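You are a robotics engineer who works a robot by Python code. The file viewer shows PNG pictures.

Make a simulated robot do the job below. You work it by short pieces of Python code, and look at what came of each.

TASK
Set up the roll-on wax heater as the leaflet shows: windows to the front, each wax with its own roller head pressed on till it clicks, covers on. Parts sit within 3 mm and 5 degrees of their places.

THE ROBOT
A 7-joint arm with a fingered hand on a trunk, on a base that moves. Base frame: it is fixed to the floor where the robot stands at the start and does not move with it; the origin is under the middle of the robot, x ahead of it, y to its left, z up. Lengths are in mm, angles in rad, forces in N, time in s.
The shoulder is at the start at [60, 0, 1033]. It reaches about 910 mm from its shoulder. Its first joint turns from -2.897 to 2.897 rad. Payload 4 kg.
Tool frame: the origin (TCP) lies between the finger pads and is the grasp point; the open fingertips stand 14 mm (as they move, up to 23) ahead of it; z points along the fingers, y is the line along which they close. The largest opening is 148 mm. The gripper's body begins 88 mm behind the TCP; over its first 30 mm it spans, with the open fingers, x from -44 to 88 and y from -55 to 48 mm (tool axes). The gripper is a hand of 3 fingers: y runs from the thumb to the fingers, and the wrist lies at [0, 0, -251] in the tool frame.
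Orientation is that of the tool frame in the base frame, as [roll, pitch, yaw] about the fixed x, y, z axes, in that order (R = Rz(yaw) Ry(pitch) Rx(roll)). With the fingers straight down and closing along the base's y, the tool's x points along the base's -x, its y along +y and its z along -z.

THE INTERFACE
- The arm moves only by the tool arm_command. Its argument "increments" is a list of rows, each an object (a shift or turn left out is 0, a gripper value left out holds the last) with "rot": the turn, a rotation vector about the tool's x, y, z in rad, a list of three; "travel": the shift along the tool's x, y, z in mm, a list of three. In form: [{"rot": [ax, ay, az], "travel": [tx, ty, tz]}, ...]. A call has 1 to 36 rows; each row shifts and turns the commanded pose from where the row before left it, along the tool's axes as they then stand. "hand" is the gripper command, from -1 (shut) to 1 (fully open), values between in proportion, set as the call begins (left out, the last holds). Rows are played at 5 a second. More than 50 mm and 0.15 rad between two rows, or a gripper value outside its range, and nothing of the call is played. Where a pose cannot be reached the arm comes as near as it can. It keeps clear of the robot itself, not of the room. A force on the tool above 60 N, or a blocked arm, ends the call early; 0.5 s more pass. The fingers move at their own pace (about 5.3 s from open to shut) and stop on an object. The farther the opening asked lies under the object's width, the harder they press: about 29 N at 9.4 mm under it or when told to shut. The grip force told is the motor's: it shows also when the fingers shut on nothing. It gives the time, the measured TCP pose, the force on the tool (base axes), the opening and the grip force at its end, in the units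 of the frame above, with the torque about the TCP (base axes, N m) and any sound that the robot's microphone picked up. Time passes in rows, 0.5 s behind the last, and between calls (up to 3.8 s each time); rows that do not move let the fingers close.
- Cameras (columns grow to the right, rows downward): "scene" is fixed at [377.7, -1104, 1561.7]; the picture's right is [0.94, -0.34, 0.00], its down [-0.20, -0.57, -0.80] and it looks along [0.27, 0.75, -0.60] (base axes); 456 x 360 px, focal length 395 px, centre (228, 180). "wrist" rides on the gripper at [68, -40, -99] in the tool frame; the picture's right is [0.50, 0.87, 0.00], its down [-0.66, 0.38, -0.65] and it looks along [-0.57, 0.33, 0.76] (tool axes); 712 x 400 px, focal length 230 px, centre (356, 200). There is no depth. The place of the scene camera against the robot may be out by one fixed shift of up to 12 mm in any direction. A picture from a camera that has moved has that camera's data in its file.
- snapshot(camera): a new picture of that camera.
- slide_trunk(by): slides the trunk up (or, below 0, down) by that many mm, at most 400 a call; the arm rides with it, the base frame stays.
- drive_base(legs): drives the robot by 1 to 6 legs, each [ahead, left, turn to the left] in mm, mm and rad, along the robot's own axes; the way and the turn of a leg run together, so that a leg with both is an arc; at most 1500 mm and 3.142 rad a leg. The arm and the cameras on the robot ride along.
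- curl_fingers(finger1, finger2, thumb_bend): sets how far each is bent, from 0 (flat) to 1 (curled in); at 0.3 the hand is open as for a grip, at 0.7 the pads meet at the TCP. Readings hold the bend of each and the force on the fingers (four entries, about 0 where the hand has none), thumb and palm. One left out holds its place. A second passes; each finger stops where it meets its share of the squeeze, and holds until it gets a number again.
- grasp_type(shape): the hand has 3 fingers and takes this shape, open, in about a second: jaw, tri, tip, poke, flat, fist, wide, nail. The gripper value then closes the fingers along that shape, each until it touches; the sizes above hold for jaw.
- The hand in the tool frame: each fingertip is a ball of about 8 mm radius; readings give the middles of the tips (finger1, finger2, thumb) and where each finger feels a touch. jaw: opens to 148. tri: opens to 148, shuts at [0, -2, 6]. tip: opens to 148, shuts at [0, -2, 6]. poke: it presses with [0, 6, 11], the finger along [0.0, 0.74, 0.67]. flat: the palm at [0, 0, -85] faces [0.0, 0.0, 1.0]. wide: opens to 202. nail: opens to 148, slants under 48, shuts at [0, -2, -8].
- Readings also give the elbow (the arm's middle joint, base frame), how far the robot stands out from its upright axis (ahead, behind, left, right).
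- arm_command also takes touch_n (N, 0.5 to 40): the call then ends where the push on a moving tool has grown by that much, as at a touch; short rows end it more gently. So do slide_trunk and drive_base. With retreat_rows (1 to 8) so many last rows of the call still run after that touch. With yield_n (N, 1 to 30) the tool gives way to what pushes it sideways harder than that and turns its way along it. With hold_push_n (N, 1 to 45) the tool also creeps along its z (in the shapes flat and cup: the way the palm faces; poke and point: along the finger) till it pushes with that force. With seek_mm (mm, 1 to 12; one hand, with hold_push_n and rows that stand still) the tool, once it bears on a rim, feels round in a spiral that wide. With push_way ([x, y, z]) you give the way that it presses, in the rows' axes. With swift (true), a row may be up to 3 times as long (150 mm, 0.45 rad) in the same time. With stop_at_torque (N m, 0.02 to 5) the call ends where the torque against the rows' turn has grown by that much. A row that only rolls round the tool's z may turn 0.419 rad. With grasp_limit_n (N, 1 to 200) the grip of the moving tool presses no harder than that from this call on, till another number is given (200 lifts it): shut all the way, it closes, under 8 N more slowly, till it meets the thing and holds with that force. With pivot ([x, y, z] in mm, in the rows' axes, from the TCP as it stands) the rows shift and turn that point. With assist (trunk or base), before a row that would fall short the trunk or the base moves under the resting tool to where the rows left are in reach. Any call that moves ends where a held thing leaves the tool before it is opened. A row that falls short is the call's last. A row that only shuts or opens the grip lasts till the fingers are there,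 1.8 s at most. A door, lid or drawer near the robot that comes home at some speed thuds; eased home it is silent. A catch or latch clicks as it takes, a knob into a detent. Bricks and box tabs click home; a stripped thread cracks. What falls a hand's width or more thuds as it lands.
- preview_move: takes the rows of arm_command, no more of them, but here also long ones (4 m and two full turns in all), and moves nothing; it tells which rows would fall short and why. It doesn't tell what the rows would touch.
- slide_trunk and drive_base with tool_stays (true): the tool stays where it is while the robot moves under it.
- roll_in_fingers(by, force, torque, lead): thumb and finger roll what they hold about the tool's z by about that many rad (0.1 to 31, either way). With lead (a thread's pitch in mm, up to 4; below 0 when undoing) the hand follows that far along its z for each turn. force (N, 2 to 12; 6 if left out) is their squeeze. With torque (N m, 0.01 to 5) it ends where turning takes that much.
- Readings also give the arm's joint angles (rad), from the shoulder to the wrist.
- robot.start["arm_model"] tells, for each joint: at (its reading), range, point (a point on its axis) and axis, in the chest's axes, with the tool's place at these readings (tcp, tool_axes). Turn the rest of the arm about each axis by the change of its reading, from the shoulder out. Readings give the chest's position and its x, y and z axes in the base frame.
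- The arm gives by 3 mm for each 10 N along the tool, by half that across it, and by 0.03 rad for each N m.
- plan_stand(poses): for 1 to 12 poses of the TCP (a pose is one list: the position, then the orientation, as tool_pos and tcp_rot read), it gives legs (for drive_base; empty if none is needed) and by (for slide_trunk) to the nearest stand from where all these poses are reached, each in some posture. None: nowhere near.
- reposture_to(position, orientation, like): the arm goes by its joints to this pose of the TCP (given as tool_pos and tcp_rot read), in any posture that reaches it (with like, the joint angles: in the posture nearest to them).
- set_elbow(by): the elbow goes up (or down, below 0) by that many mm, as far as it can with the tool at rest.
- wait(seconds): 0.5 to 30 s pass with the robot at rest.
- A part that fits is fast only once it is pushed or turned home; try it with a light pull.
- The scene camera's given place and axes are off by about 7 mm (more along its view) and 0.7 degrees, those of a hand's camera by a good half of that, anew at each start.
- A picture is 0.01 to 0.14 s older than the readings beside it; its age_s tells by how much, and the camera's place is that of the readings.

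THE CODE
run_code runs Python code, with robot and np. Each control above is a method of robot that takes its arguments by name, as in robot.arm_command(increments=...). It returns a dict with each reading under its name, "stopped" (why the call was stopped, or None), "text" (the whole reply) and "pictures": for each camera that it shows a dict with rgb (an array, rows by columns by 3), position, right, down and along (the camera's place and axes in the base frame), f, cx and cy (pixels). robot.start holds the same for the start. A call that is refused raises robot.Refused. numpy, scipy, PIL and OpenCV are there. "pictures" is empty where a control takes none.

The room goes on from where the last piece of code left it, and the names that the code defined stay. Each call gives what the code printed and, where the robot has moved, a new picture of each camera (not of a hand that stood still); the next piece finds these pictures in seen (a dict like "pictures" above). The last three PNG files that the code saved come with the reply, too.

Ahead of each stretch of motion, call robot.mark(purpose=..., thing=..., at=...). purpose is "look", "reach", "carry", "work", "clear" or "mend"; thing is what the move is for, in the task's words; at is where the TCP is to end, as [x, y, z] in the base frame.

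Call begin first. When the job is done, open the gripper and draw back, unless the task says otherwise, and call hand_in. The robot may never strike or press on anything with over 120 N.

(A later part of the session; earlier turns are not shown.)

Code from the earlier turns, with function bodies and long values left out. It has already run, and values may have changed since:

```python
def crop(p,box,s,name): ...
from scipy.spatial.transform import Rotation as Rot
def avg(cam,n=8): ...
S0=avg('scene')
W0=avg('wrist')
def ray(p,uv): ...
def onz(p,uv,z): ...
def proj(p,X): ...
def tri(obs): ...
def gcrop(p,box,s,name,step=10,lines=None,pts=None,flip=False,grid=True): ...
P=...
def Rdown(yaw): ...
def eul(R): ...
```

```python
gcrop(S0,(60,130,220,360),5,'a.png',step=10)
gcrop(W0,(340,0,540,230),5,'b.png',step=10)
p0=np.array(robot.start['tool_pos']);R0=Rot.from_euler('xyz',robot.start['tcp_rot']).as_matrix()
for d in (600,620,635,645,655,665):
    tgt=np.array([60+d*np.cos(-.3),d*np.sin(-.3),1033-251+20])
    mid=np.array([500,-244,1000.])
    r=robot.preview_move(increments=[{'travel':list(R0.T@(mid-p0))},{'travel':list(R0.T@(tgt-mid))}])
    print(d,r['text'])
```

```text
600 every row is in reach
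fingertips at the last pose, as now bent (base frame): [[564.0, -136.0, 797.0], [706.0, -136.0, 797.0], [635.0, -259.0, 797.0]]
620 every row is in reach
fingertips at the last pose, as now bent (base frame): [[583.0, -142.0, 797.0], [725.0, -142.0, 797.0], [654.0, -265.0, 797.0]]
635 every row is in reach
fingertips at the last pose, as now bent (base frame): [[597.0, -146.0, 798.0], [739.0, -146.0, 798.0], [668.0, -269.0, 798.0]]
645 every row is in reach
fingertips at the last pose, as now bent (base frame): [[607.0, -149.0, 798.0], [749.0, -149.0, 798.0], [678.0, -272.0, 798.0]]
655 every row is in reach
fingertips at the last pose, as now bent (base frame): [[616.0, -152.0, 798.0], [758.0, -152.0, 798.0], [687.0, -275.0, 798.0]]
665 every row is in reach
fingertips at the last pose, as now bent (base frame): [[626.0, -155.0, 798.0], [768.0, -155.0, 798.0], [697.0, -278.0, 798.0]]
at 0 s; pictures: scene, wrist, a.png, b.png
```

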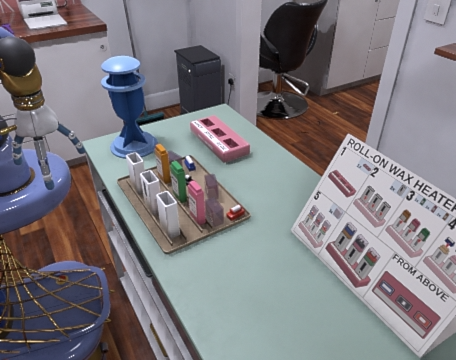

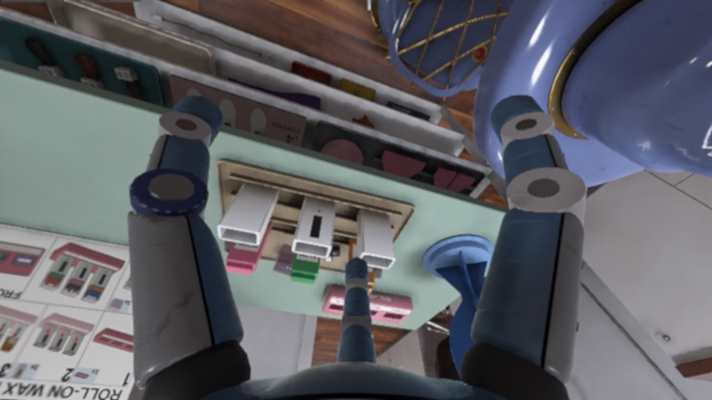

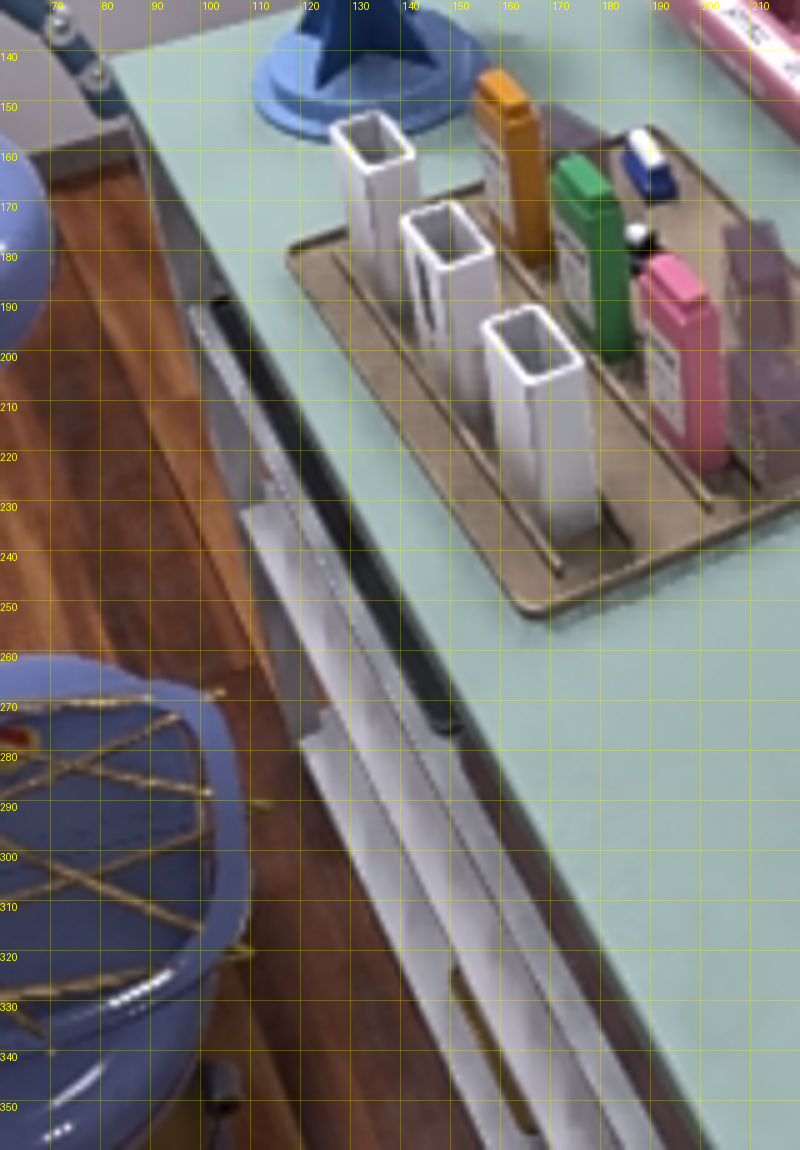

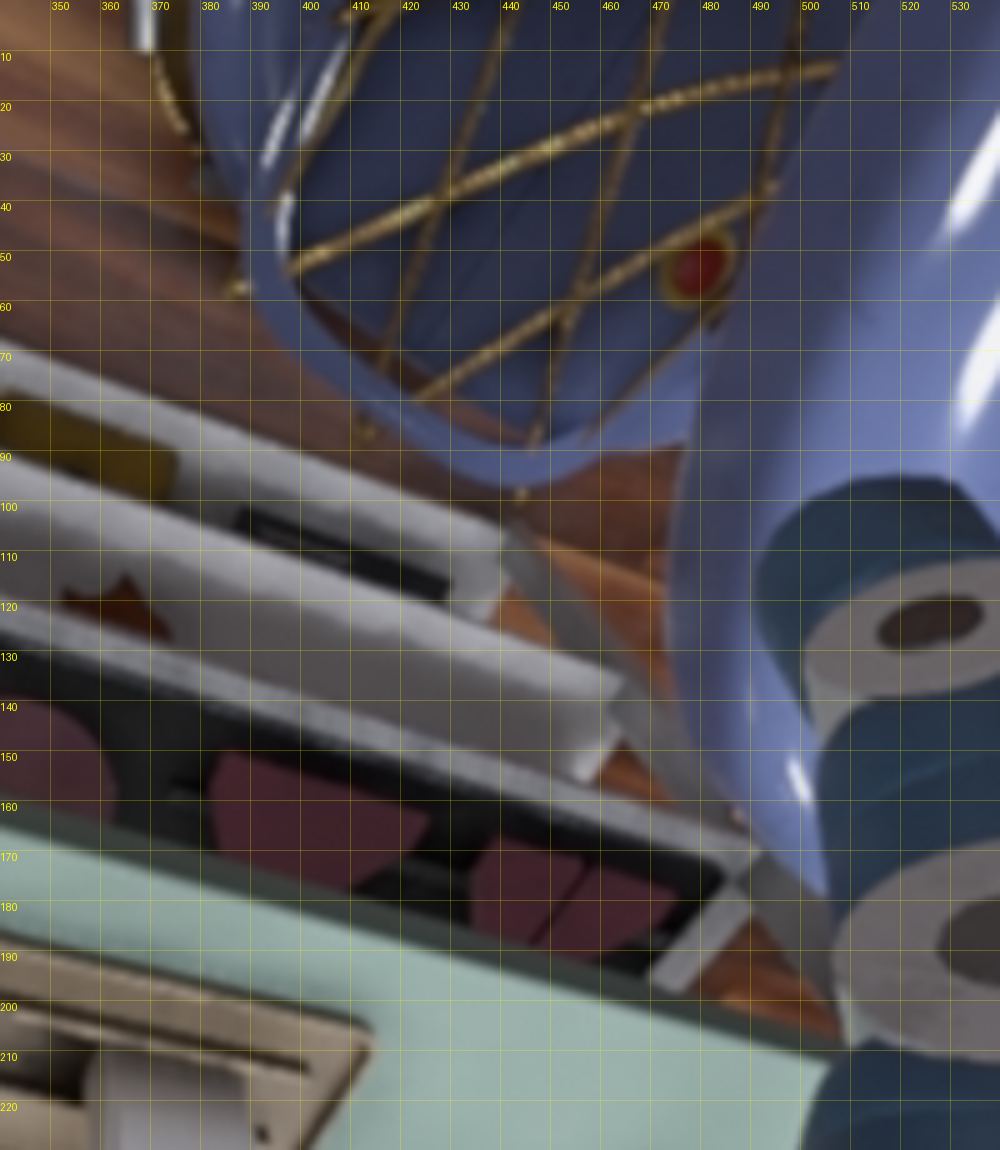

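```python
TH=np.radians(11.3);U=np.array([np.cos(TH),np.sin(TH),0]);V=np.array([-np.sin(TH),np.cos(TH),0]);Z=np.array([0,0,1.])
def uv(X): X=np.asarray(X);return np.array([X@U,X@V,X[2]])
def xy(u,v,z): return u*U+v*V+z*Z
for k,(a,b) in dict(s1=((98,191.5),(492,169.5)),s2=((108.5,232),(465,135.5)),s3=((120,278.5),(441,106)),gem=((62,279),(479.5,53.5)),w1=((104,268.5),(444,99.5)),w2=((113.5,290.5),(413,87)),w3=((110.5,320.5),(386,58.5))).items():
    X,e=tri([(S0,a),(W0,b)]);print(k,X,uv(X),e)
for d in (675,685,700,720,750):
    tgt=np.array([60+d*np.cos(-.3),d*np.sin(-.3),1033-251+20])
    mid=np.array([500,-244,1000.])
    r=robot.preview_move(increments=[{'travel':list(R0.T@(mid-p0))},{'travel':list(R0.T@(tgt-mid))}])
    print(d,r['text'])
print(r.keys())
for u in (700,720,740,760,780,800):
  for v in (-130,-90,-45,0,45):
    t=robot.plan_stand(poses=[list(xy(u,v,900))+eul(Rdown(TH+np.pi/2))])
    print(u,v,t['legs'],t['by'], uv(t['legs'][0][:2]+[0]) if t['legs'] else '')
```

```text
s1 [299.   299.48 524.71] [351.89 235.09 524.71] [array([-0.5,  0.8]), array([0. , 1.1])]
s2 [298.07 290.22 295.67] [349.16 226.19 295.67] [array([-1.,  1.]), array([-0.3,  1.5])]
s3 [296.42 274.92 -10.53] [344.54 211.51 -10.53] [array([-1.2,  1. ]), array([-0.4,  1.5])]
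gem [ 75.61 149.48 225.51] [103.43 131.77 225.51] [array([-1.8,  0.8]), array([-1.3,  2.5])]
w1 [247.87 162.33 208.03] [274.87 110.62 208.03] [array([-1.4,  1.1]), array([-0.6,  1.9])]
w2 [273.08  27.85 209.42] [273.24 -26.2  209.42] [array([-1.5,  1.1]), array([-0.5,  2. ])]
w3 [ 246.58 -115.49  216.01] [ 219.17 -161.57  216.01] [array([-1.5,  1. ]), array([-0.5,  2. ])]
675 would fall short: row 2 (row 2: the arm is stretched; short by 19.0 mm and 0.0 rad; no clear posture reaches the last pose from here; it does with the base 100.0 mm ahead and 0.0 to the left; it does with the tool turned by [0.0, -0.262, 0.0] rad about the base axes; with assist the robot looks for a place from which the rows are in reach)
fingertips at the last pose, as now bent (base frame): [[635.0, -158.0, 798.0], [777.0, -158.0, 798.0], [706.0, -281.0, 798.0]]
685 would fall short: row 2 (row 2: the arm is stretched; short by 34.0 mm and 0.0 rad; no clear posture reaches the last pose from here; it does with the base 100.0 mm ahead and 0.0 to the left; it does with the tool turned by [0.0, -0.524, 0.0] rad about the base axes; with assist the robot looks for a place from which the rows are in reach)
fingertips at the last pose, as now bent (base frame): [[645.0, -161.0, 798.0], [787.0, -161.0, 798.0], [716.0, -284.0, 798.0]]
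700 would fall short: row 2 (row 2: the arm is stretched; short by 57.0 mm and 0.0 rad; no clear posture reaches the last pose from here; it does with the base 100.0 mm ahead and 0.0 to the left; it does with the tool turned by [0.0, -0.524, 0.0] rad about the base axes; with assist the robot looks for a place from which the rows are in reach)
fingertips at the last pose, as now bent (base frame): [[659.0, -165.0, 798.0], [801.0, -165.0, 798.0], [730.0, -288.0, 798.0]]
720 would fall short: row 2 (row 2: the arm is stretched; short by 83.0 mm and 0.0 rad; no clear posture reaches the last pose from here; it does with the base 200.0 mm ahead and 0.0 to the left; it does with the tool turned by [0.0, -0.524, 0.0] rad about the base axes; with assist the robot looks for a place from which the rows are in reach)
fingertips at the last pose, as now bent (base frame): [[678.0, -171.0, 798.0], [820.0, -171.0, 798.0], [749.0, -294.0, 798.0]]
750 would fall short: row 2 (row 2: the arm is stretched; short by 123.0 mm and 0.0 rad; no clear posture reaches the last pose from here; it does with the base 200.0 mm ahead and 0.0 to the left; with assist the robot looks for a place from which the rows are in reach)
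fingertips at the last pose, as now bent (base frame): [[707.0, -180.0, 798.0], [849.0, -180.0, 798.0], [778.0, -303.0, 798.0]]
dict_keys(['stopped', 'text', 'would fall short', 'fingertips at the last pose, as now bent (base frame)', 'pictures'])
700 -130 [[150.0, -150.0, 0.0], [0.0, 0.0, 0.262]] 100.0 [ 117.7  -176.48    0.  ]
700 -90 [[150.0, -150.0, 0.0], [0.0, 0.0, 0.262]] 100.0 [ 117.7  -176.48    0.  ]
700 -45 [[150.0, -150.0, 0.0], [0.0, 0.0, 0.262]] 100.0 [ 117.7  -176.48    0.  ]
700 0 [[75.0, 0.0, 0.0]] 100.0 [ 73.55 -14.7    0.  ]
700 45 [[75.0, 0.0, 0.0]] 100.0 [ 73.55 -14.7    0.  ]
720 -130 [[150.0, -150.0, 0.0], [0.0, 0.0, 0.262]] 100.0 [ 117.7  -176.48    0.  ]
720 -90 [[150.0, -150.0, 0.0], [0.0, 0.0, 0.262]] 100.0 [ 117.7  -176.48    0.  ]
720 -45 [[150.0, -150.0, 0.0], [0.0, 0.0, 0.262]] 100.0 [ 117.7  -176.48    0.  ]
720 0 [[75.0, 0.0, 0.0]] 100.0 [ 73.55 -14.7    0.  ]
720 45 [[75.0, 0.0, 0.0]] 100.0 [ 73.55 -14.7    0.  ]
740 -130 [[150.0, -150.0, 0.0], [0.0, 0.0, 0.262]] 100.0 [ 117.7  -176.48    0.  ]
740 -90 [[150.0, -150.0, 0.0], [0.0, 0.0, 0.262]] 100.0 [ 117.7  -176.48    0.  ]
740 -45 [[150.0, -150.0, 0.0], [0.0, 0.0, 0.262]] 100.0 [ 117.7  -176.48    0.  ]
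740 0 [[450.0, 600.0, 0.0]] 0.0 [558.84 500.19   0.  ]
740 45 [[375.0, 600.0, 0.0]] 0.0 [485.3  514.89   0.  ]
760 -130 [[150.0, -150.0, 0.0], [0.0, 0.0, 0.262]] 100.0 [ 117.7  -176.48    0.  ]
760 -90 [[150.0, -150.0, 0.0], [0.0, 0.0, 0.262]] 100.0 [ 117.7  -176.48    0.  ]
760 -45 [[525.0, 600.0, 0.0]] 0.0 [632.39 485.5    0.  ]
760 0 [[450.0, 600.0, 0.0]] 0.0 [558.84 500.19   0.  ]
760 45 [[375.0, 600.0, 0.0]] 0.0 [485.3  514.89   0.  ]
780 -130 [[150.0, -150.0, 0.0], [0.0, 0.0, 0.262]] 100.0 [ 117.7  -176.48    0.  ]
780 -90 [[150.0, -150.0, 0.0], [0.0, 0.0, 0.262]] 100.0 [ 117.7  -176.48    0.  ]
780 -45 [[525.0, 600.0, 0.0]] 100.0 [632.39 485.5    0.  ]
780 0 [[450.0, 600.0, 0.0]] 0.0 [558.84 500.19   0.  ]
780 45 [[375.0, 600.0, 0.0]] 0.0 [485.3  514.89   0.  ]
800 -130 [[150.0, -150.0, 0.0], [0.0, 0.0, 0.262]] 100.0 [ 117.7  -176.48    0.  ]
800 -90 [[525.0, 600.0, 0.0], [0.0, 0.0, -0.262]] 100.0 [632.39 485.5    0.  ]
800 -45 [[525.0, 600.0, 0.0]] 100.0 [632.39 485.5    0.  ]
800 0 [[450.0, 600.0, 0.0]] 0.0 [558.84 500.19   0.  ]
800 45 [[450.0, 600.0, 0.0]] 0.0 [558.84 500.19   0.  ]
at 0 s; pictures: scene, wrist
```

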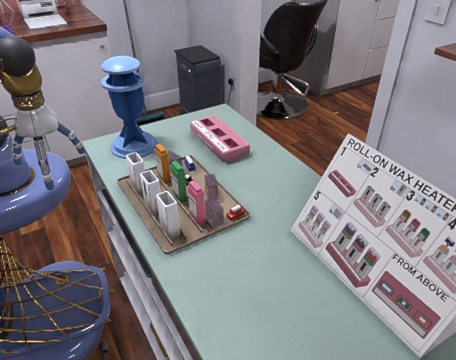

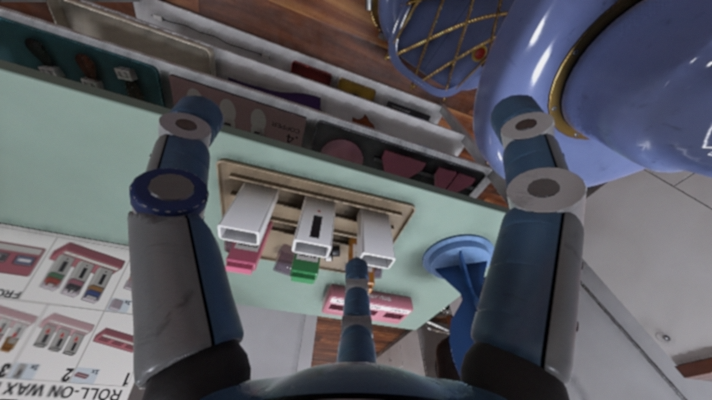

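```python
def rows_from(p,R,poses):
    rows=[]
    for q,Q in poses:
        rows.append({'travel':[float(x) for x in R.T@(np.array(q)-p)],'rot':[float(x) for x in Rot.from_matrix(R.T@Q).as_rotvec()]});p=np.array(q,float);R=Q
    return rows
D=np.radians
def rel(u,v,z): return np.array([u-95,v+60,z-122.])
seq=[(rel(414,-276,1100),Rdown(D(-30))),(rel(414,-276,885),Rdown(D(-30))),(rel(414,-276,1050),Rdown(D(-30))),(rel(769,45,1050),Rdown(D(-30))),(rel(769,45,890),Rdown(D(-30))),(rel(769,45,1000),Rdown(D(-30))),
(rel(600,-130,1000),Rdown(D(-120))),(rel(436,-161,1000),Rdown(D(-210))),(rel(436,-161,885),Rdown(D(-210))),(rel(436,-161,1050),Rdown(D(-210))),(rel(440,-391,885),Rdown(D(-210))),(rel(620,-428,805),Rdown(D(-120)))]
print(robot.preview_move(increments=rows_from(p0,R0,seq))['text'])
from scipy.optimize import least_squares
sil=[(W0,x) for x in [(507,0),(493,42),(484,66),(477,90),(473.5,120),(478,150),(490,168)]]+[(S0,x) for x in [(24,149.5),(50,153.5),(63,162),(71,178),(67,197),(55,210),(35,222),(10,231)]]
def f(x):
    out=[]
    for p,q in sil:
        o,d=ray(p,q);X=o+np.arange(100,2000,1.)[:,None]*d
        out.append(np.min(np.hypot(np.maximum(np.hypot(X[:,0]-x[0],X[:,1])-x[1],0),X[:,2]-x[2]))-x[3])
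    return out+[(x[3]-35)*.05]
s=least_squares(f,[30,170,870,35]);print(s.x,s.fun)
```

```text
every row is in reach
fingertips at the last pose, as now bent (base frame): [[598.0, -326.0, 678.0], [527.0, -449.0, 678.0], [456.0, -326.0, 678.0]]
[ 15.38 251.26 837.59   0.18] [ 0.    0.09 -0.04 -0.03  0.05 -0.07  0.18 -0.09 -0.01 -0.14 -0.14  0.    0.   -0.    0.12 -1.74]
at 0 s; pictures: scene, wrist
```

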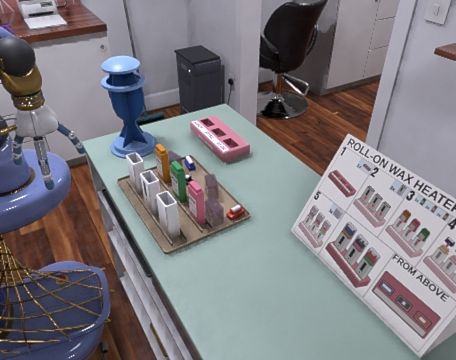

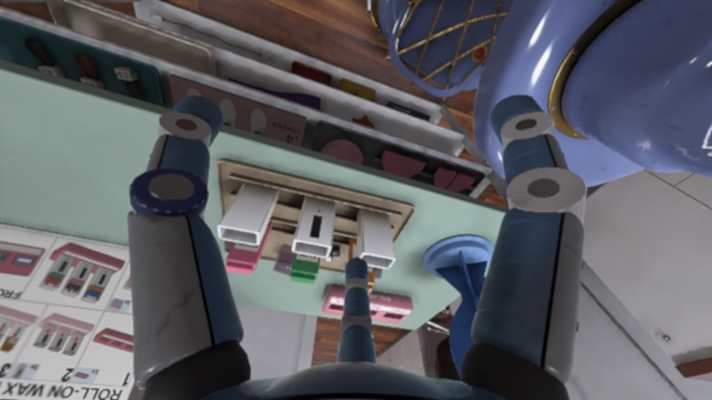

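```python
LOG=[];PICS={'W0':W0,'S0':S0};W0['st']=robot.start
def st(r,show=True):
    global last
    last=r;LOG.append({k:v for k,v in r.items() if k!='pictures'})
    R=Rot.from_euler('xyz',r['tcp_rot']).as_matrix()
    if show:
        Q=Rot.from_euler('z',-TH).as_matrix()
        print('t',r['clock'],'uvz',uv(r['tool_pos']),'rpy',np.degrees(Rot.from_matrix(Q@R@np.diag([-1.,1,-1])).as_euler('zyx'))[::-1],'F',Q@r['contact_force'],'T',Q@r['ft_torque'],'op',r['opening'],'g',r['grip_force'],'stop',r['stopped'])
    return r
def pose(r=None):
    r=r or last
    return np.array(r['tool_pos'],float),Rot.from_euler('xyz',r['tcp_rot']).as_matrix()
def shot(name,n=6):
    p=avg('wrist',n);p['st']=LOG[-1];PICS[name]=p
    s=avg('scene',3);s['st']=LOG[-1];PICS['s'+name]=s
    return p
def mark(purpose,thing,at): robot.mark(purpose=purpose,thing=thing,at=[float(x) for x in at])
mark('reach','middle heater on the tray',xy(324,-304,1165))
r=st(robot.slide_trunk(by=120));print(r['text'])
W1=shot('W1')
```

```text
t 2.0 uvz [ 178.44 -283.87 1166.3 ] rpy [ -0.01   0.12 -11.33] F [0.65 0.18 0.4 ] T [-0.02 -0.02  0.01] op 148.0 g 0.1 stop None
clock: 2.0
tool_pos: [230.6, -243.4, 1166.3]
tcp_rot: [-3.141, -0.002, 3.141]
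contact_force: [0.6, 0.3, 0.4]
ft_torque: [-0.02, -0.02, 0.01]
opening: 148.0
grip_force: 0.1
shape: jaw
bend: [0.3, 0.3, 0.3]
finger forces: [0.1, 0.0, 0.0, 0.1, 0.0, 0.0]
fingertips: [[71.9, 41.0, 5.7], [-71.0, 40.4, 6.5], [0.0, -82.1, 5.5]]
joint angles: [0.504, -0.183, -0.403, 2.084, -0.075, 1.227, -2.445]
elbow: [30.2, 2.2, 1490.9]
trunk travel left (down, up): [-588.0, 2.0]
robot x, y, heading: [-1.4, -1.0, -0.001]
stands out: [312.0, 285.0, 326.0, 334.0]
chest position: [0.2, 0.5, 1152.3]
chest axes: [[1.0, 0.0, 0.0001], [0.0, 1.0, -0.0001], [-0.0001, 0.0001, 1.0]]
at 2 s; pictures: scene, wrist
```

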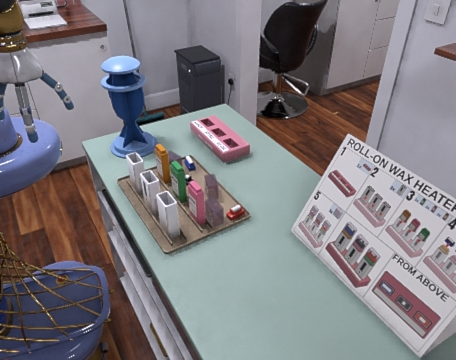

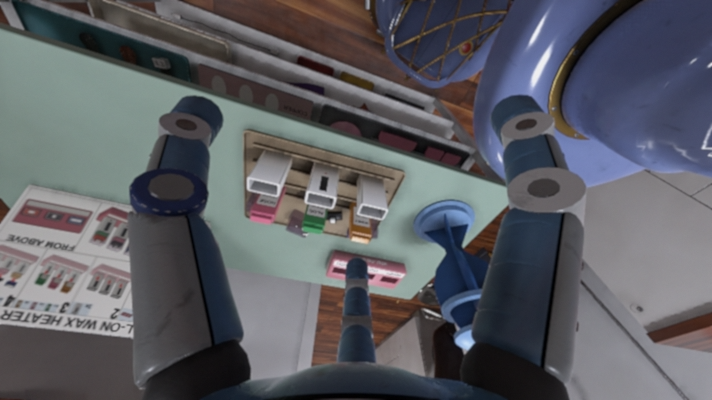

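```python
print({a:b for a,b in W1.items() if a not in('rgb','st')})
S1=PICS['sW1']
def gam(p,g=.6):
    q=dict(p);q['rgb']=(255*(p['rgb']/255.)**g).astype(np.uint8);return q
gcrop(gam(S1),(0,220,170,360),6,'a.png',grid=False)
gcrop(gam(W1),(320,0,520,200),5,'b.png',grid=False)
gcrop(W1,(0,170,150,335),7,'c.png',grid=False,flip=True)
```

```text
{'position': array([ 160.8, -282.4, 1263.8]), 'right': array([-0.5 ,  0.87, -0.  ]), 'down': array([0.65, 0.38, 0.65]), 'along': array([ 0.57,  0.33, -0.76]), 'f': 229.8, 'cx': 356.0, 'cy': 200.0, 'age_s': 0.022, 'sd': np.float64(5.035285881976477)}
at 2 s; pictures: a.png, b.png, c.png
```

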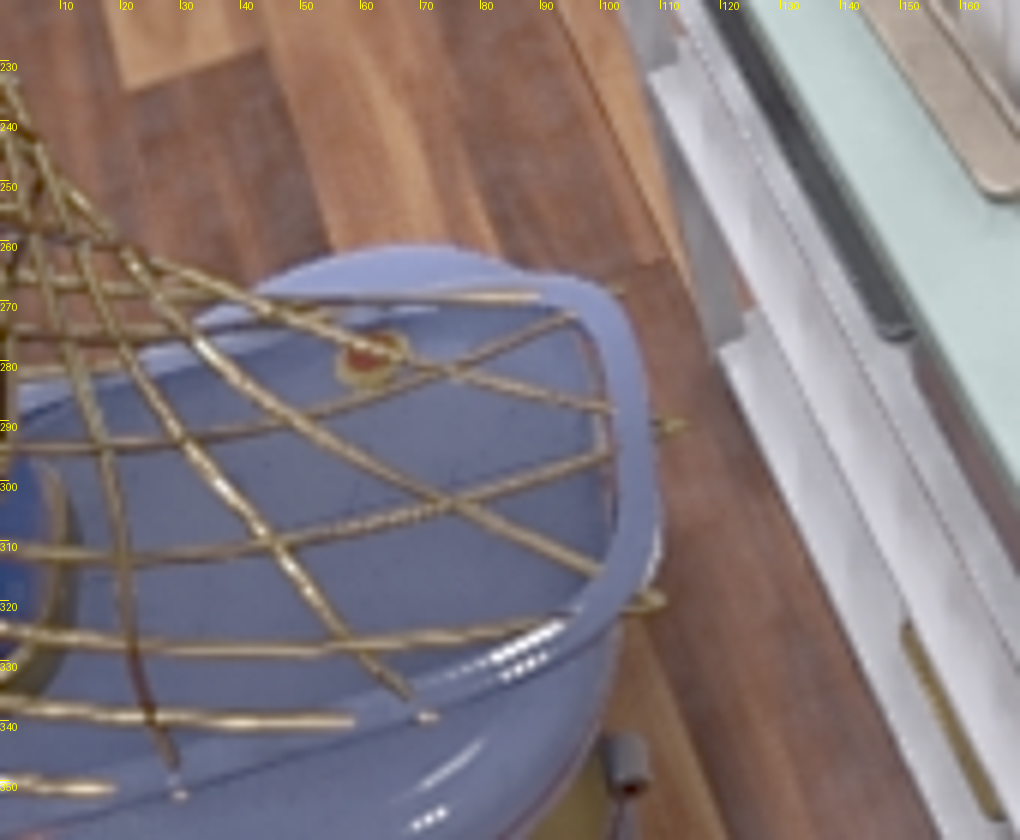

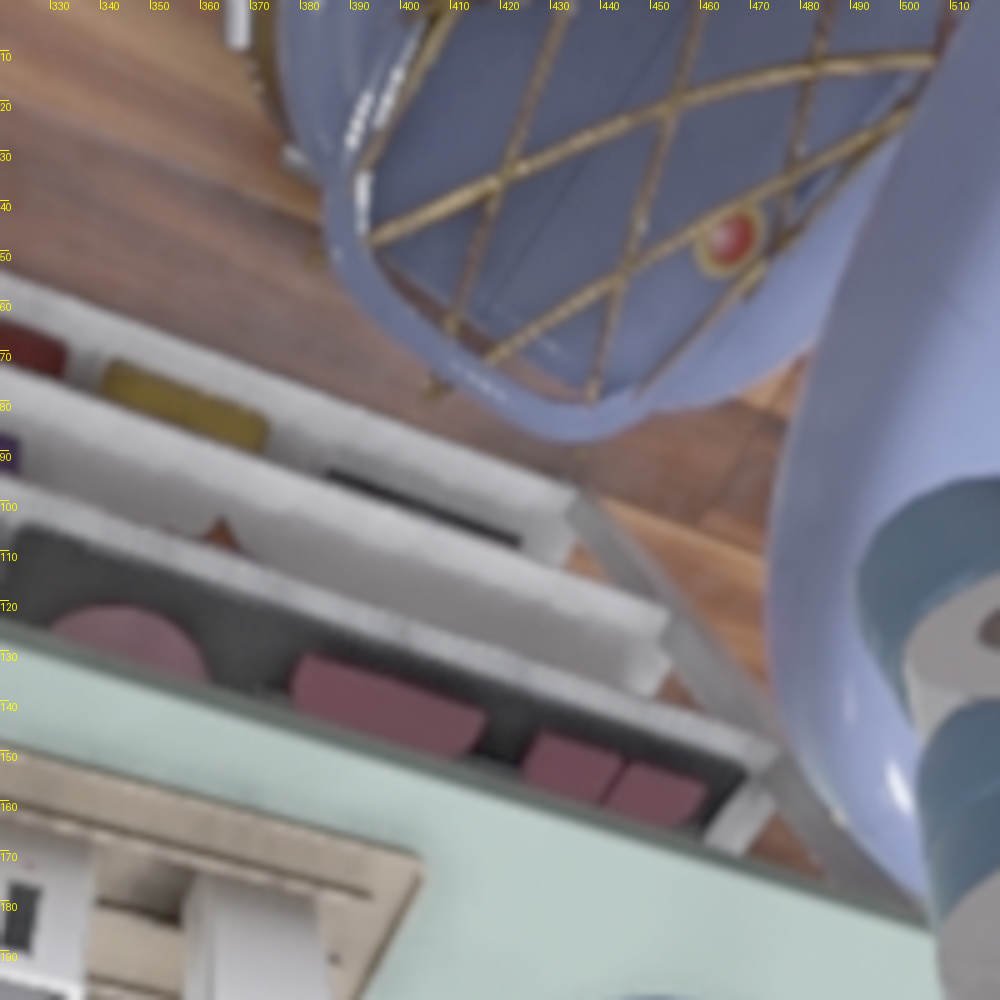

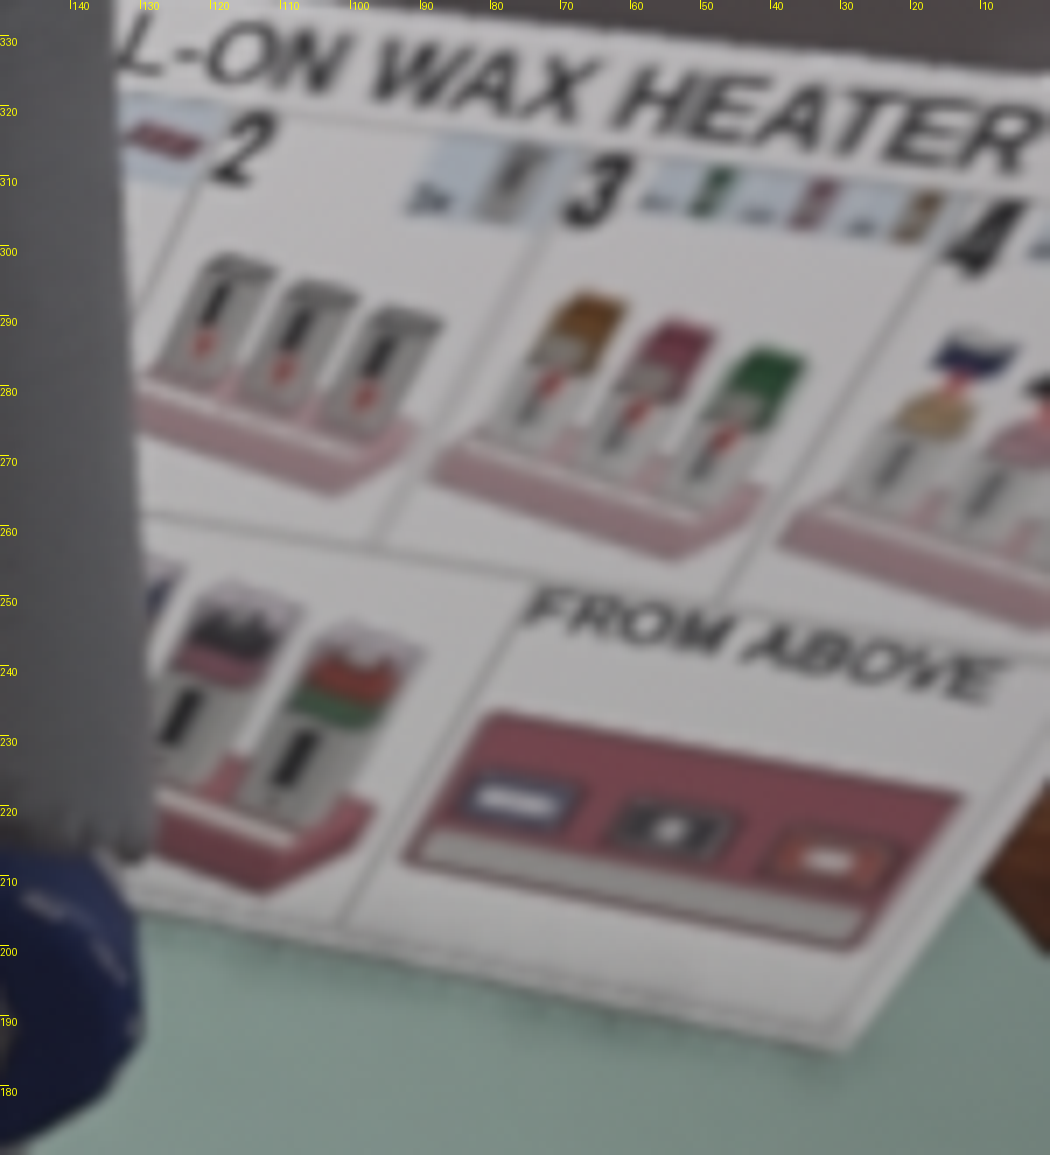

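```python
d=xy(88,-55,0);c=Rot.from_euler('z',-TH/2).apply(d)
r=st(robot.drive_base(legs=[[float(c[0]),float(c[1]),float(TH)]]));print(r['text'],uv(r['robot x, y, heading']))
W2=shot('W2');print({a:b for a,b in W2.items() if a not in('rgb','st')})
gcrop(W2,(220,90,480,300),5,'a.png',grid=False,flip=True)
```

```text
t 3.7 uvz [ 314.96 -297.28 1164.8 ] rpy [0.09 0.12 0.31] F [ 0.65 -0.33 -0.7 ] T [0.01 0.01 0.02] op 148.0 g 0.1 stop None
clock: 3.7
tool_pos: [367.1, -229.8, 1164.8]
tcp_rot: [3.14, -0.002, -2.939]
contact_force: [0.7, -0.2, -0.7]
ft_torque: [0.01, 0.01, 0.02]
opening: 148.0
grip_force: 0.1
shape: jaw
bend: [0.3, 0.3, 0.3]
finger forces: [0.0, 0.0, 0.0, 0.0, 0.0, 0.1]
fingertips: [[71.9, 41.0, 5.7], [-71.0, 40.4, 6.5], [0.0, -82.1, 5.5]]
joint angles: [0.504, -0.183, -0.403, 2.084, -0.075, 1.229, -2.445]
elbow: [121.0, -29.5, 1487.1]
trunk travel left (down, up): [-588.0, 2.0]
robot x, y, heading: [95.3, -34.8, 0.198]
stands out: [312.0, 353.0, 326.0, 335.0]
chest position: [93.4, -36.2, 1153.1]
chest axes: [[0.9797, 0.2007, 0.0002], [-0.2007, 0.9797, -0.0001], [-0.0002, 0.0001, 1.0]] [ 86.63 -52.8    0.2 ]
{'position': array([ 308.7, -281.6, 1263.8]), 'right': array([-0.66,  0.75,  0.  ]), 'down': array([0.57, 0.5 , 0.65]), 'along': array([ 0.49,  0.43, -0.76]), 'f': 229.8, 'cx': 356.0, 'cy': 200.0, 'age_s': 0.039, 'sd': np.float64(3.8465525197016333)}
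at 4 s; pictures: scene, wrist, a.png
```

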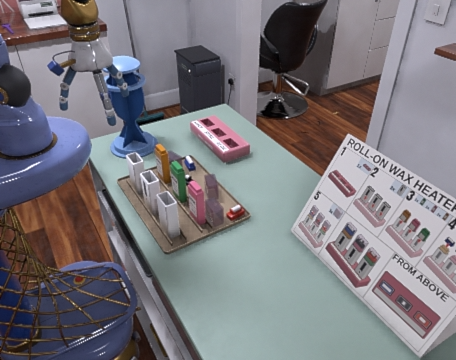

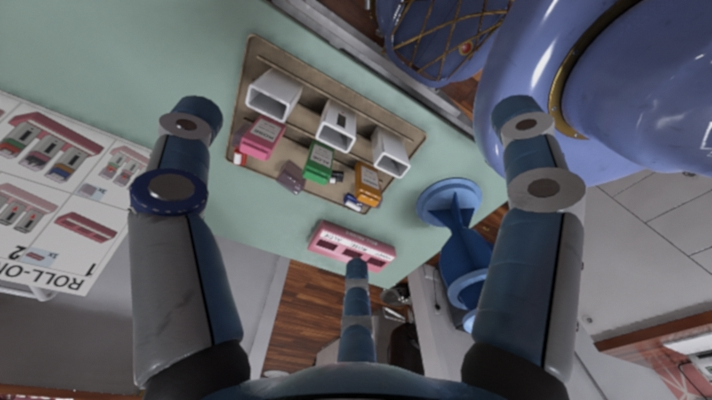

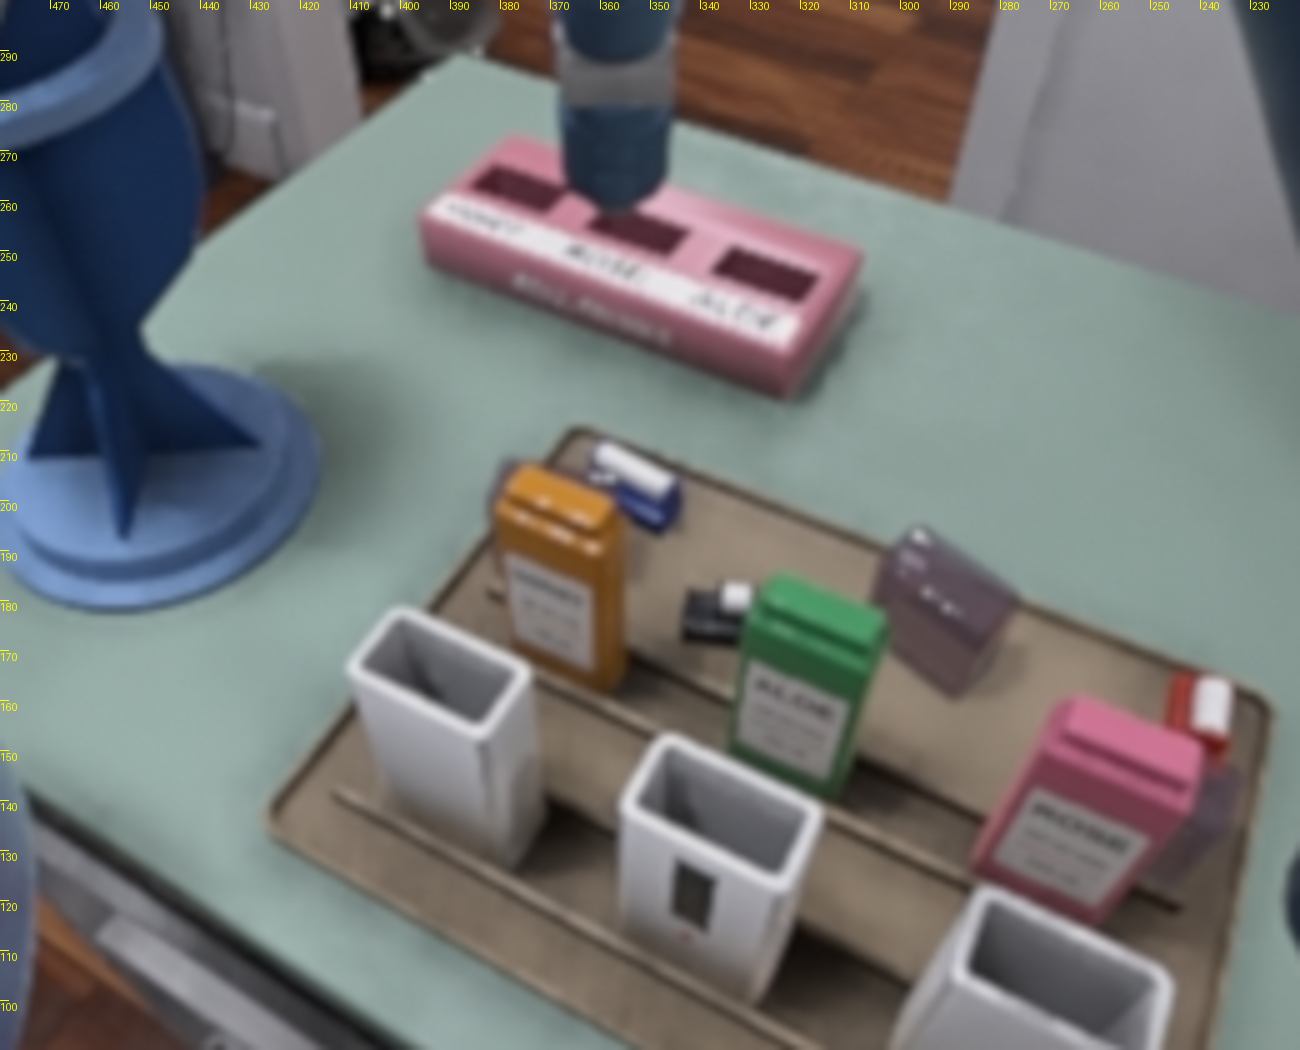

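```python
a_=np.arctan2(0.6542,0.7563)
er=np.array([np.cos(D(-30)),np.sin(D(-30)),0])
CR=np.array([.5,np.sqrt(3)/2,0]);CA=-er*np.sin(a_)+np.array([0,0,np.cos(a_)]);CD=np.cross(CA,CR)
RC=np.stack([CR,CD,CA],1);PC=np.array([68.4,-39.5,-99.])
print(RC.T)
QT=Rot.from_euler('z',TH).as_matrix()
def camR(p):
    M=np.stack([p['right'],p['down'],p['along']],1);u_,_,v_=np.linalg.svd(M);return u_@v_
def toolof(p):   # tool pose in table frame (u,v,z), from camera data
    R=camR(p)@RC.T;return QT.T@(p['position']-R@PC),QT.T@R
def now(): return toolof(robot.snapshot(camera='wrist')['pictures']['wrist'])
def rpy(R):
    M=R@np.diag([-1.,1,-1]);z=M[:,2]
    return np.degrees([-z[1],z[0],np.arctan2(M[1,0]-M[0,1],M[0,0]+M[1,1])])
for p in (W0,W1,W2):
    a,b=toolof(p);print(a,rpy(b),uv(p['st']['tool_pos']),rpy(QT.T@pose(p['st'])[1]))
def RY(yaw,tu=0,tv=0): return Rot.from_rotvec(D([tu,tv,0])).as_matrix()@Rdown(D(yaw))
from scipy.ndimage import gaussian_filter1d
YAW=0.
def plan(wps,vmax=42,wmax=.135,blend=12,start=None,acc=14):
    # wps: (u,v,z,yaw[,tu,tv]); smooth path, eased at both ends
    p,R=start or now();e=rpy(R);y=e[2]+360*round((YAW-e[2])/360)
    P=np.array([list(p)+[y,e[0],e[1]]]+[list(w)+[0]*(6-len(w)) for w in wps],float)
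    def cost(P):
        d=np.diff(P,axis=0);return np.maximum(np.linalg.norm(d[:,:3],axis=1),D(np.linalg.norm(d[:,3:],axis=1))*vmax/wmax)+1e-9
    s=np.r_[0,np.cumsum(cost(P))];n=max(int(s[-1]),8);t=np.linspace(0,s[-1],n)
    Q=np.stack([np.interp(t,s,P[:,i]) for i in range(6)],1)
    if len(wps)>1 and blend:
        k=min(n-1,4*blend);E=np.r_[2*Q[0]-Q[k:0:-1],Q,2*Q[-1]-Q[-2:-k-2:-1]]
        Q=gaussian_filter1d(E,blend,axis=0)[k:k+n];Q[0]=P[0];Q[-1]=P[-1]
    s=np.r_[0,np.cumsum(cost(Q))]
    for m in range(1,200):
        i=np.arange(m);w=np.minimum(vmax,acc*np.minimum(i+.7,m-1-i+.5))
        if w.sum()>=s[-1]:break
    t=np.cumsum(w)/w.sum()*s[-1]
    Q=np.stack([np.interp(t,s,Q[:,i]) for i in range(6)],1)
    return rows_from(p,R,[(q[:3],RY(*q[3:])) for q in Q]),Q
def rep(r,extra=False):
    st(r,False);p,R=now();LOG[-1]['exact']=(p,R)
    print('t',r['clock'],'uvz',p,'rpy',rpy(R),'F',QT.T@r['contact_force'],'T',QT.T@r['ft_torque'],'op',r['opening'],'g',r['grip_force'],'stop',r['stopped'])
    known=set(robot.start.keys())
    ex={k:v for k,v in r.items() if k not in known}
    if ex: print('   ',ex)
    if extra:
        T=np.array(r['fingertips']);print('    bend',r['bend'],'ff',r['finger forces'],'tips',T.tolist(),'r',np.hypot(T[:,0],T[:,1]),'q',r['joint angles'],'elbow',uv(r['elbow']),'trunk',r['trunk travel left (down, up)'])
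    return r
def go(wps,vmax=42,wmax=.135,blend=12,acc=14,hold=0,**kw):
    global YAW
    rows,Q=plan(wps,vmax,wmax,blend,acc=acc)
    rows+= [{'travel':[0,0,0]}]*hold
    assert len(rows)<=36,len(rows)
    pv=robot.preview_move(increments=rows)
    if 'every row is in reach' not in pv['text']: raise Exception(pv['text'])
    r=robot.arm_command(increments=rows,**kw);YAW=Q[-1,3]
    return rep(r,True)
mark('reach','middle heater',xy(414,-276,955))
r=go([(414,-276,1010,-29.5),(414,-276,955,-29.5)],hand=0.0)
W3=shot('W3')
gcrop(W3,(180,0,540,300),4,'a.png',grid=False,flip=True)
```

```text
[[ 0.5   0.87  0.  ]
 [-0.65  0.38 -0.65]
 [-0.57  0.33  0.76]]
[ 178.15 -283.33 1044.5 ] [ -0.07  -0.03 -11.23] [ 176.34 -284.16 1044.4 ] [ -0.01   0.12 -11.33]
[ 177.07 -283.07 1164.74] [ -0.04   0.03 -11.23] [ 178.44 -283.87 1166.3 ] [ -0.01   0.12 -11.33]
[ 315.67 -296.85 1164.73] [-0.03  0.05  0.27] [ 314.96 -297.28 1164.8 ] [0.09 0.12 0.31]
t 6.0 uvz [ 413.65 -273.18  954.87] rpy [  0.16  -0.2  -29.37] F [-0.49 -0.41 -0.6 ] T [ 0.02 -0.01  0.01] op 73.5 g 0.0 stop None
    {"joints allow a turn about the tool's z of": [5.76, -2.269]}
    bend [0.5, 0.5, 0.5] ff [0.0, 0.0, 0.1, 0.1, 0.1, 0.0] tips [[39.2, 22.0, 6.4], [-39.7, 23.3, 5.5], [0.2, -44.4, 5.7]] r [44.95 46.03 44.4 ] q [0.459, 0.339, -0.264, 2.248, 0.171, 0.572, -1.904] elbow [ 270.96 -125.02 1459.7 ] trunk [-588.0, 2.0]
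at 6 s; pictures: scene, wrist, a.png
```

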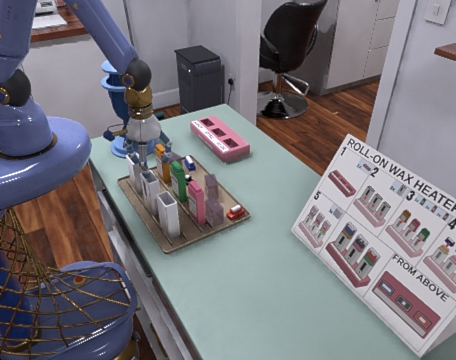

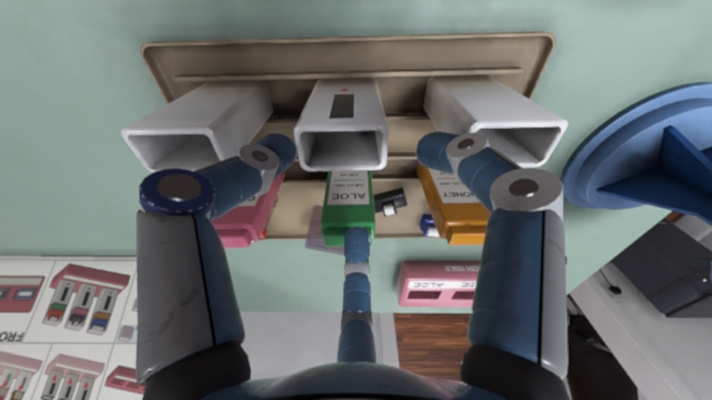

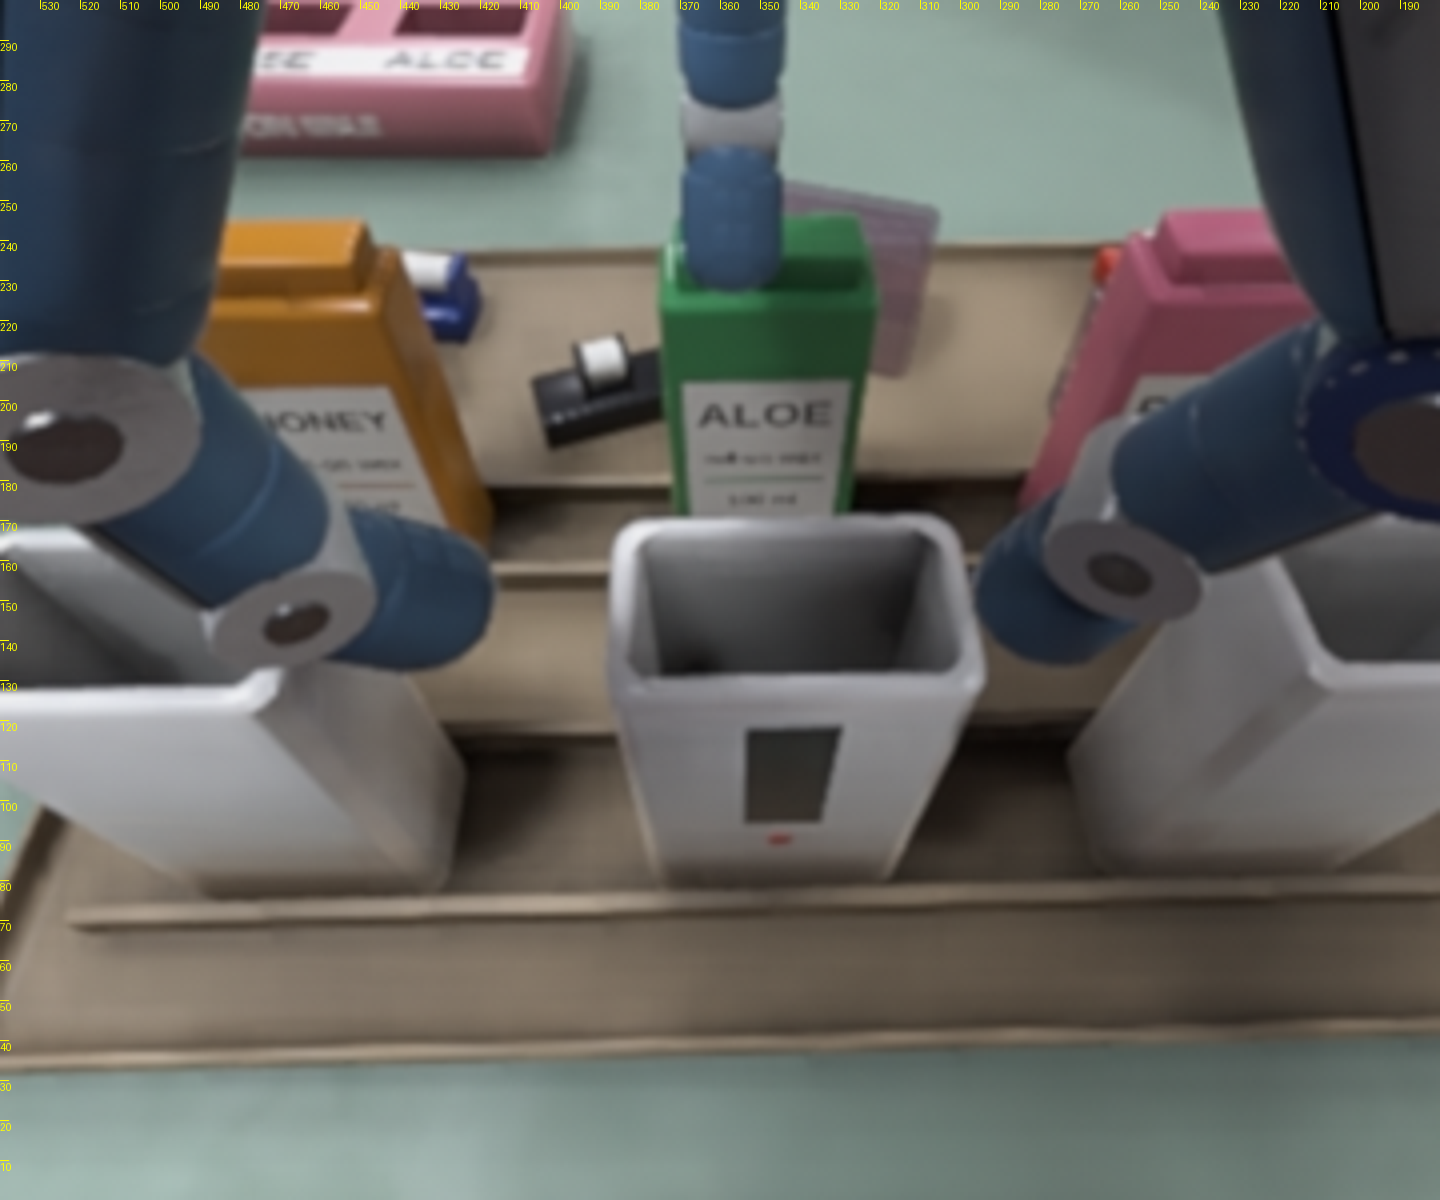

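```python
from scipy.ndimage import map_coordinates
# general edge-based fitting, table frame
PAR=dict(cx=0,cy=0,cz=0,ca=0,cb=0,cc=0,sx=0,sy=0,sz=0,sa=0,sb=0,sc=0,
 hW=61,hT=32,hz=903,hH=112,hWi=53,hTi=25,
 Lu=424,Lv=-161,La=.8,Mu=426,Mv=-279,Ma=.8,Ru=428,Rv=-394,Ra=.8,
 Bu=781,Bv=-43,Ba=0,Bz=825,pitch=88,sW=63,sT=35)
def cam(n,P):
    p=PICS[n]
    if 'Rt' not in p: p['Rt']=QT.T@camR(p);p['ot']=QT.T@p['position']
    k='s' if p['f']>300 else 'c'
    R=p['Rt']@Rot.from_rotvec(D([P[k+'a'],P[k+'b'],P[k+'c']])).as_matrix()
    o=p['ot']+p['Rt']@np.array([P[k+'x'],P[k+'y'],P[k+'z']])
    if n+'_x' in P:
        o=o+np.array([P[n+'_x'],P[n+'_y'],P[n+'_z']]);R=Rot.from_rotvec(D([P[n+'_a'],P[n+'_b'],P[n+'_c']])).as_matrix()@R
    return dict(rgb=p['rgb'],position=o,right=R[:,0],down=R[:,1],along=R[:,2],f=p['f'],cx=p['cx'],cy=p['cy'])
def fr(u,v,z,a,tu=0,tv=0):
    c,s=np.cos(D(a)),np.sin(D(a));R=np.array([[c,-s,0],[s,c,0],[0,0,1]])
    if tu or tv: R=Rot.from_rotvec(D([tu,tv,0])).as_matrix()@R
    return np.array([u,v,z],float),R
def tf(F,X): return np.asarray(X,float)@F[1].T+F[0]
def side(T,W,s,m=5,z=0):
    t,w=T/2,W/2
    return {'F':[[-t,-w+m,z],[-t,w-m,z]],'B':[[t,-w+m,z],[t,w-m,z]],'L':[[-t+m,w,z],[t-m,w,z]],'R':[[-t+m,-w,z],[t-m,-w,z]]}[s]
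def rect(T,W,z=0): t,w=T/2,W/2;return [[-t,-w,z],[-t,w,z],[t,w,z],[t,-w,z],[-t,-w,z]]
def HF(k,P): return fr(P[k+'u'],P[k+'v'],P['hz'],P[k+'a'])
def SF(i,P):
    F=fr(P['Bu'],P['Bv'],P['Bz'],P['Ba']);return tf(F,[0,i*P['pitch'],0]),F[1]
def model(P):
    return [tf(HF(k,P),rect(P['hT'],P['hW'])) for k in 'LMR']+[tf(HF(k,P),rect(P['hTi'],P['hWi'])) for k in 'LMR']+[tf(SF(i,P),rect(P['sT'],P['sW'])) for i in(-1,0,1)]
def w3(x,y): return (540-x/4,300-y/4)
def w2(x,y): return (480-x/5,300-y/5)
for k,o in dict(Mc=[('W3',w3(796,600)),('W2',w2(722,812)),('W0',(311.3,249))],led=[('W3',w3(780,840)),('W2',w2(686,937)),('W0',(319,211.2))],
   winTL=[('W3',w3(745,729)),('W2',w2(675,859)),('W0',(318.7,238.4))],winTR=[('W3',w3(843,726)),('W2',w2(716,877)),('W0',(309.7,237))],
   sR=[('W3',(424,295.5)),('W2',w2(766,273))]).items():
    print(k,*tri([(cam(n,PAR),q) for n,q in o]))
gcrop(cam('W3',PAR),(110,100,580,320),3,'a.png',grid=False,lines=model(PAR),step=20)
gcrop(cam('W2',PAR),(230,70,420,280),5,'b.png',grid=False,lines=model(PAR))
gcrop(cam('W1',PAR),(230,130,420,300),5,'c.png',grid=False,lines=model(PAR))
```

```text
Mc [ 406.9  -281.68  919.86] [array([ 1.8, -1.3]), array([-0.1,  0.3]), array([-0.8,  0.1])]
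led [ 390.11 -281.34  849.72] [array([ 1.1, -1. ]), array([-0.3,  0.2]), array([-0.4, -0. ])]
winTL [ 389.94 -274.22  909.41] [array([ 0.8, -1.2]), array([-0.1,  0.4]), array([-0.4, -0. ])]
winTR [ 390.26 -288.84  910.64] [array([ 2.1, -1. ]), array([-0.2,  0. ]), array([-0.7,  0.1])]
sR [ 750.64 -141.2   846.85] [array([0.3, 0. ]), array([-0.2, -0.1])]
at 6 s; pictures: a.png, b.png, c.png
```

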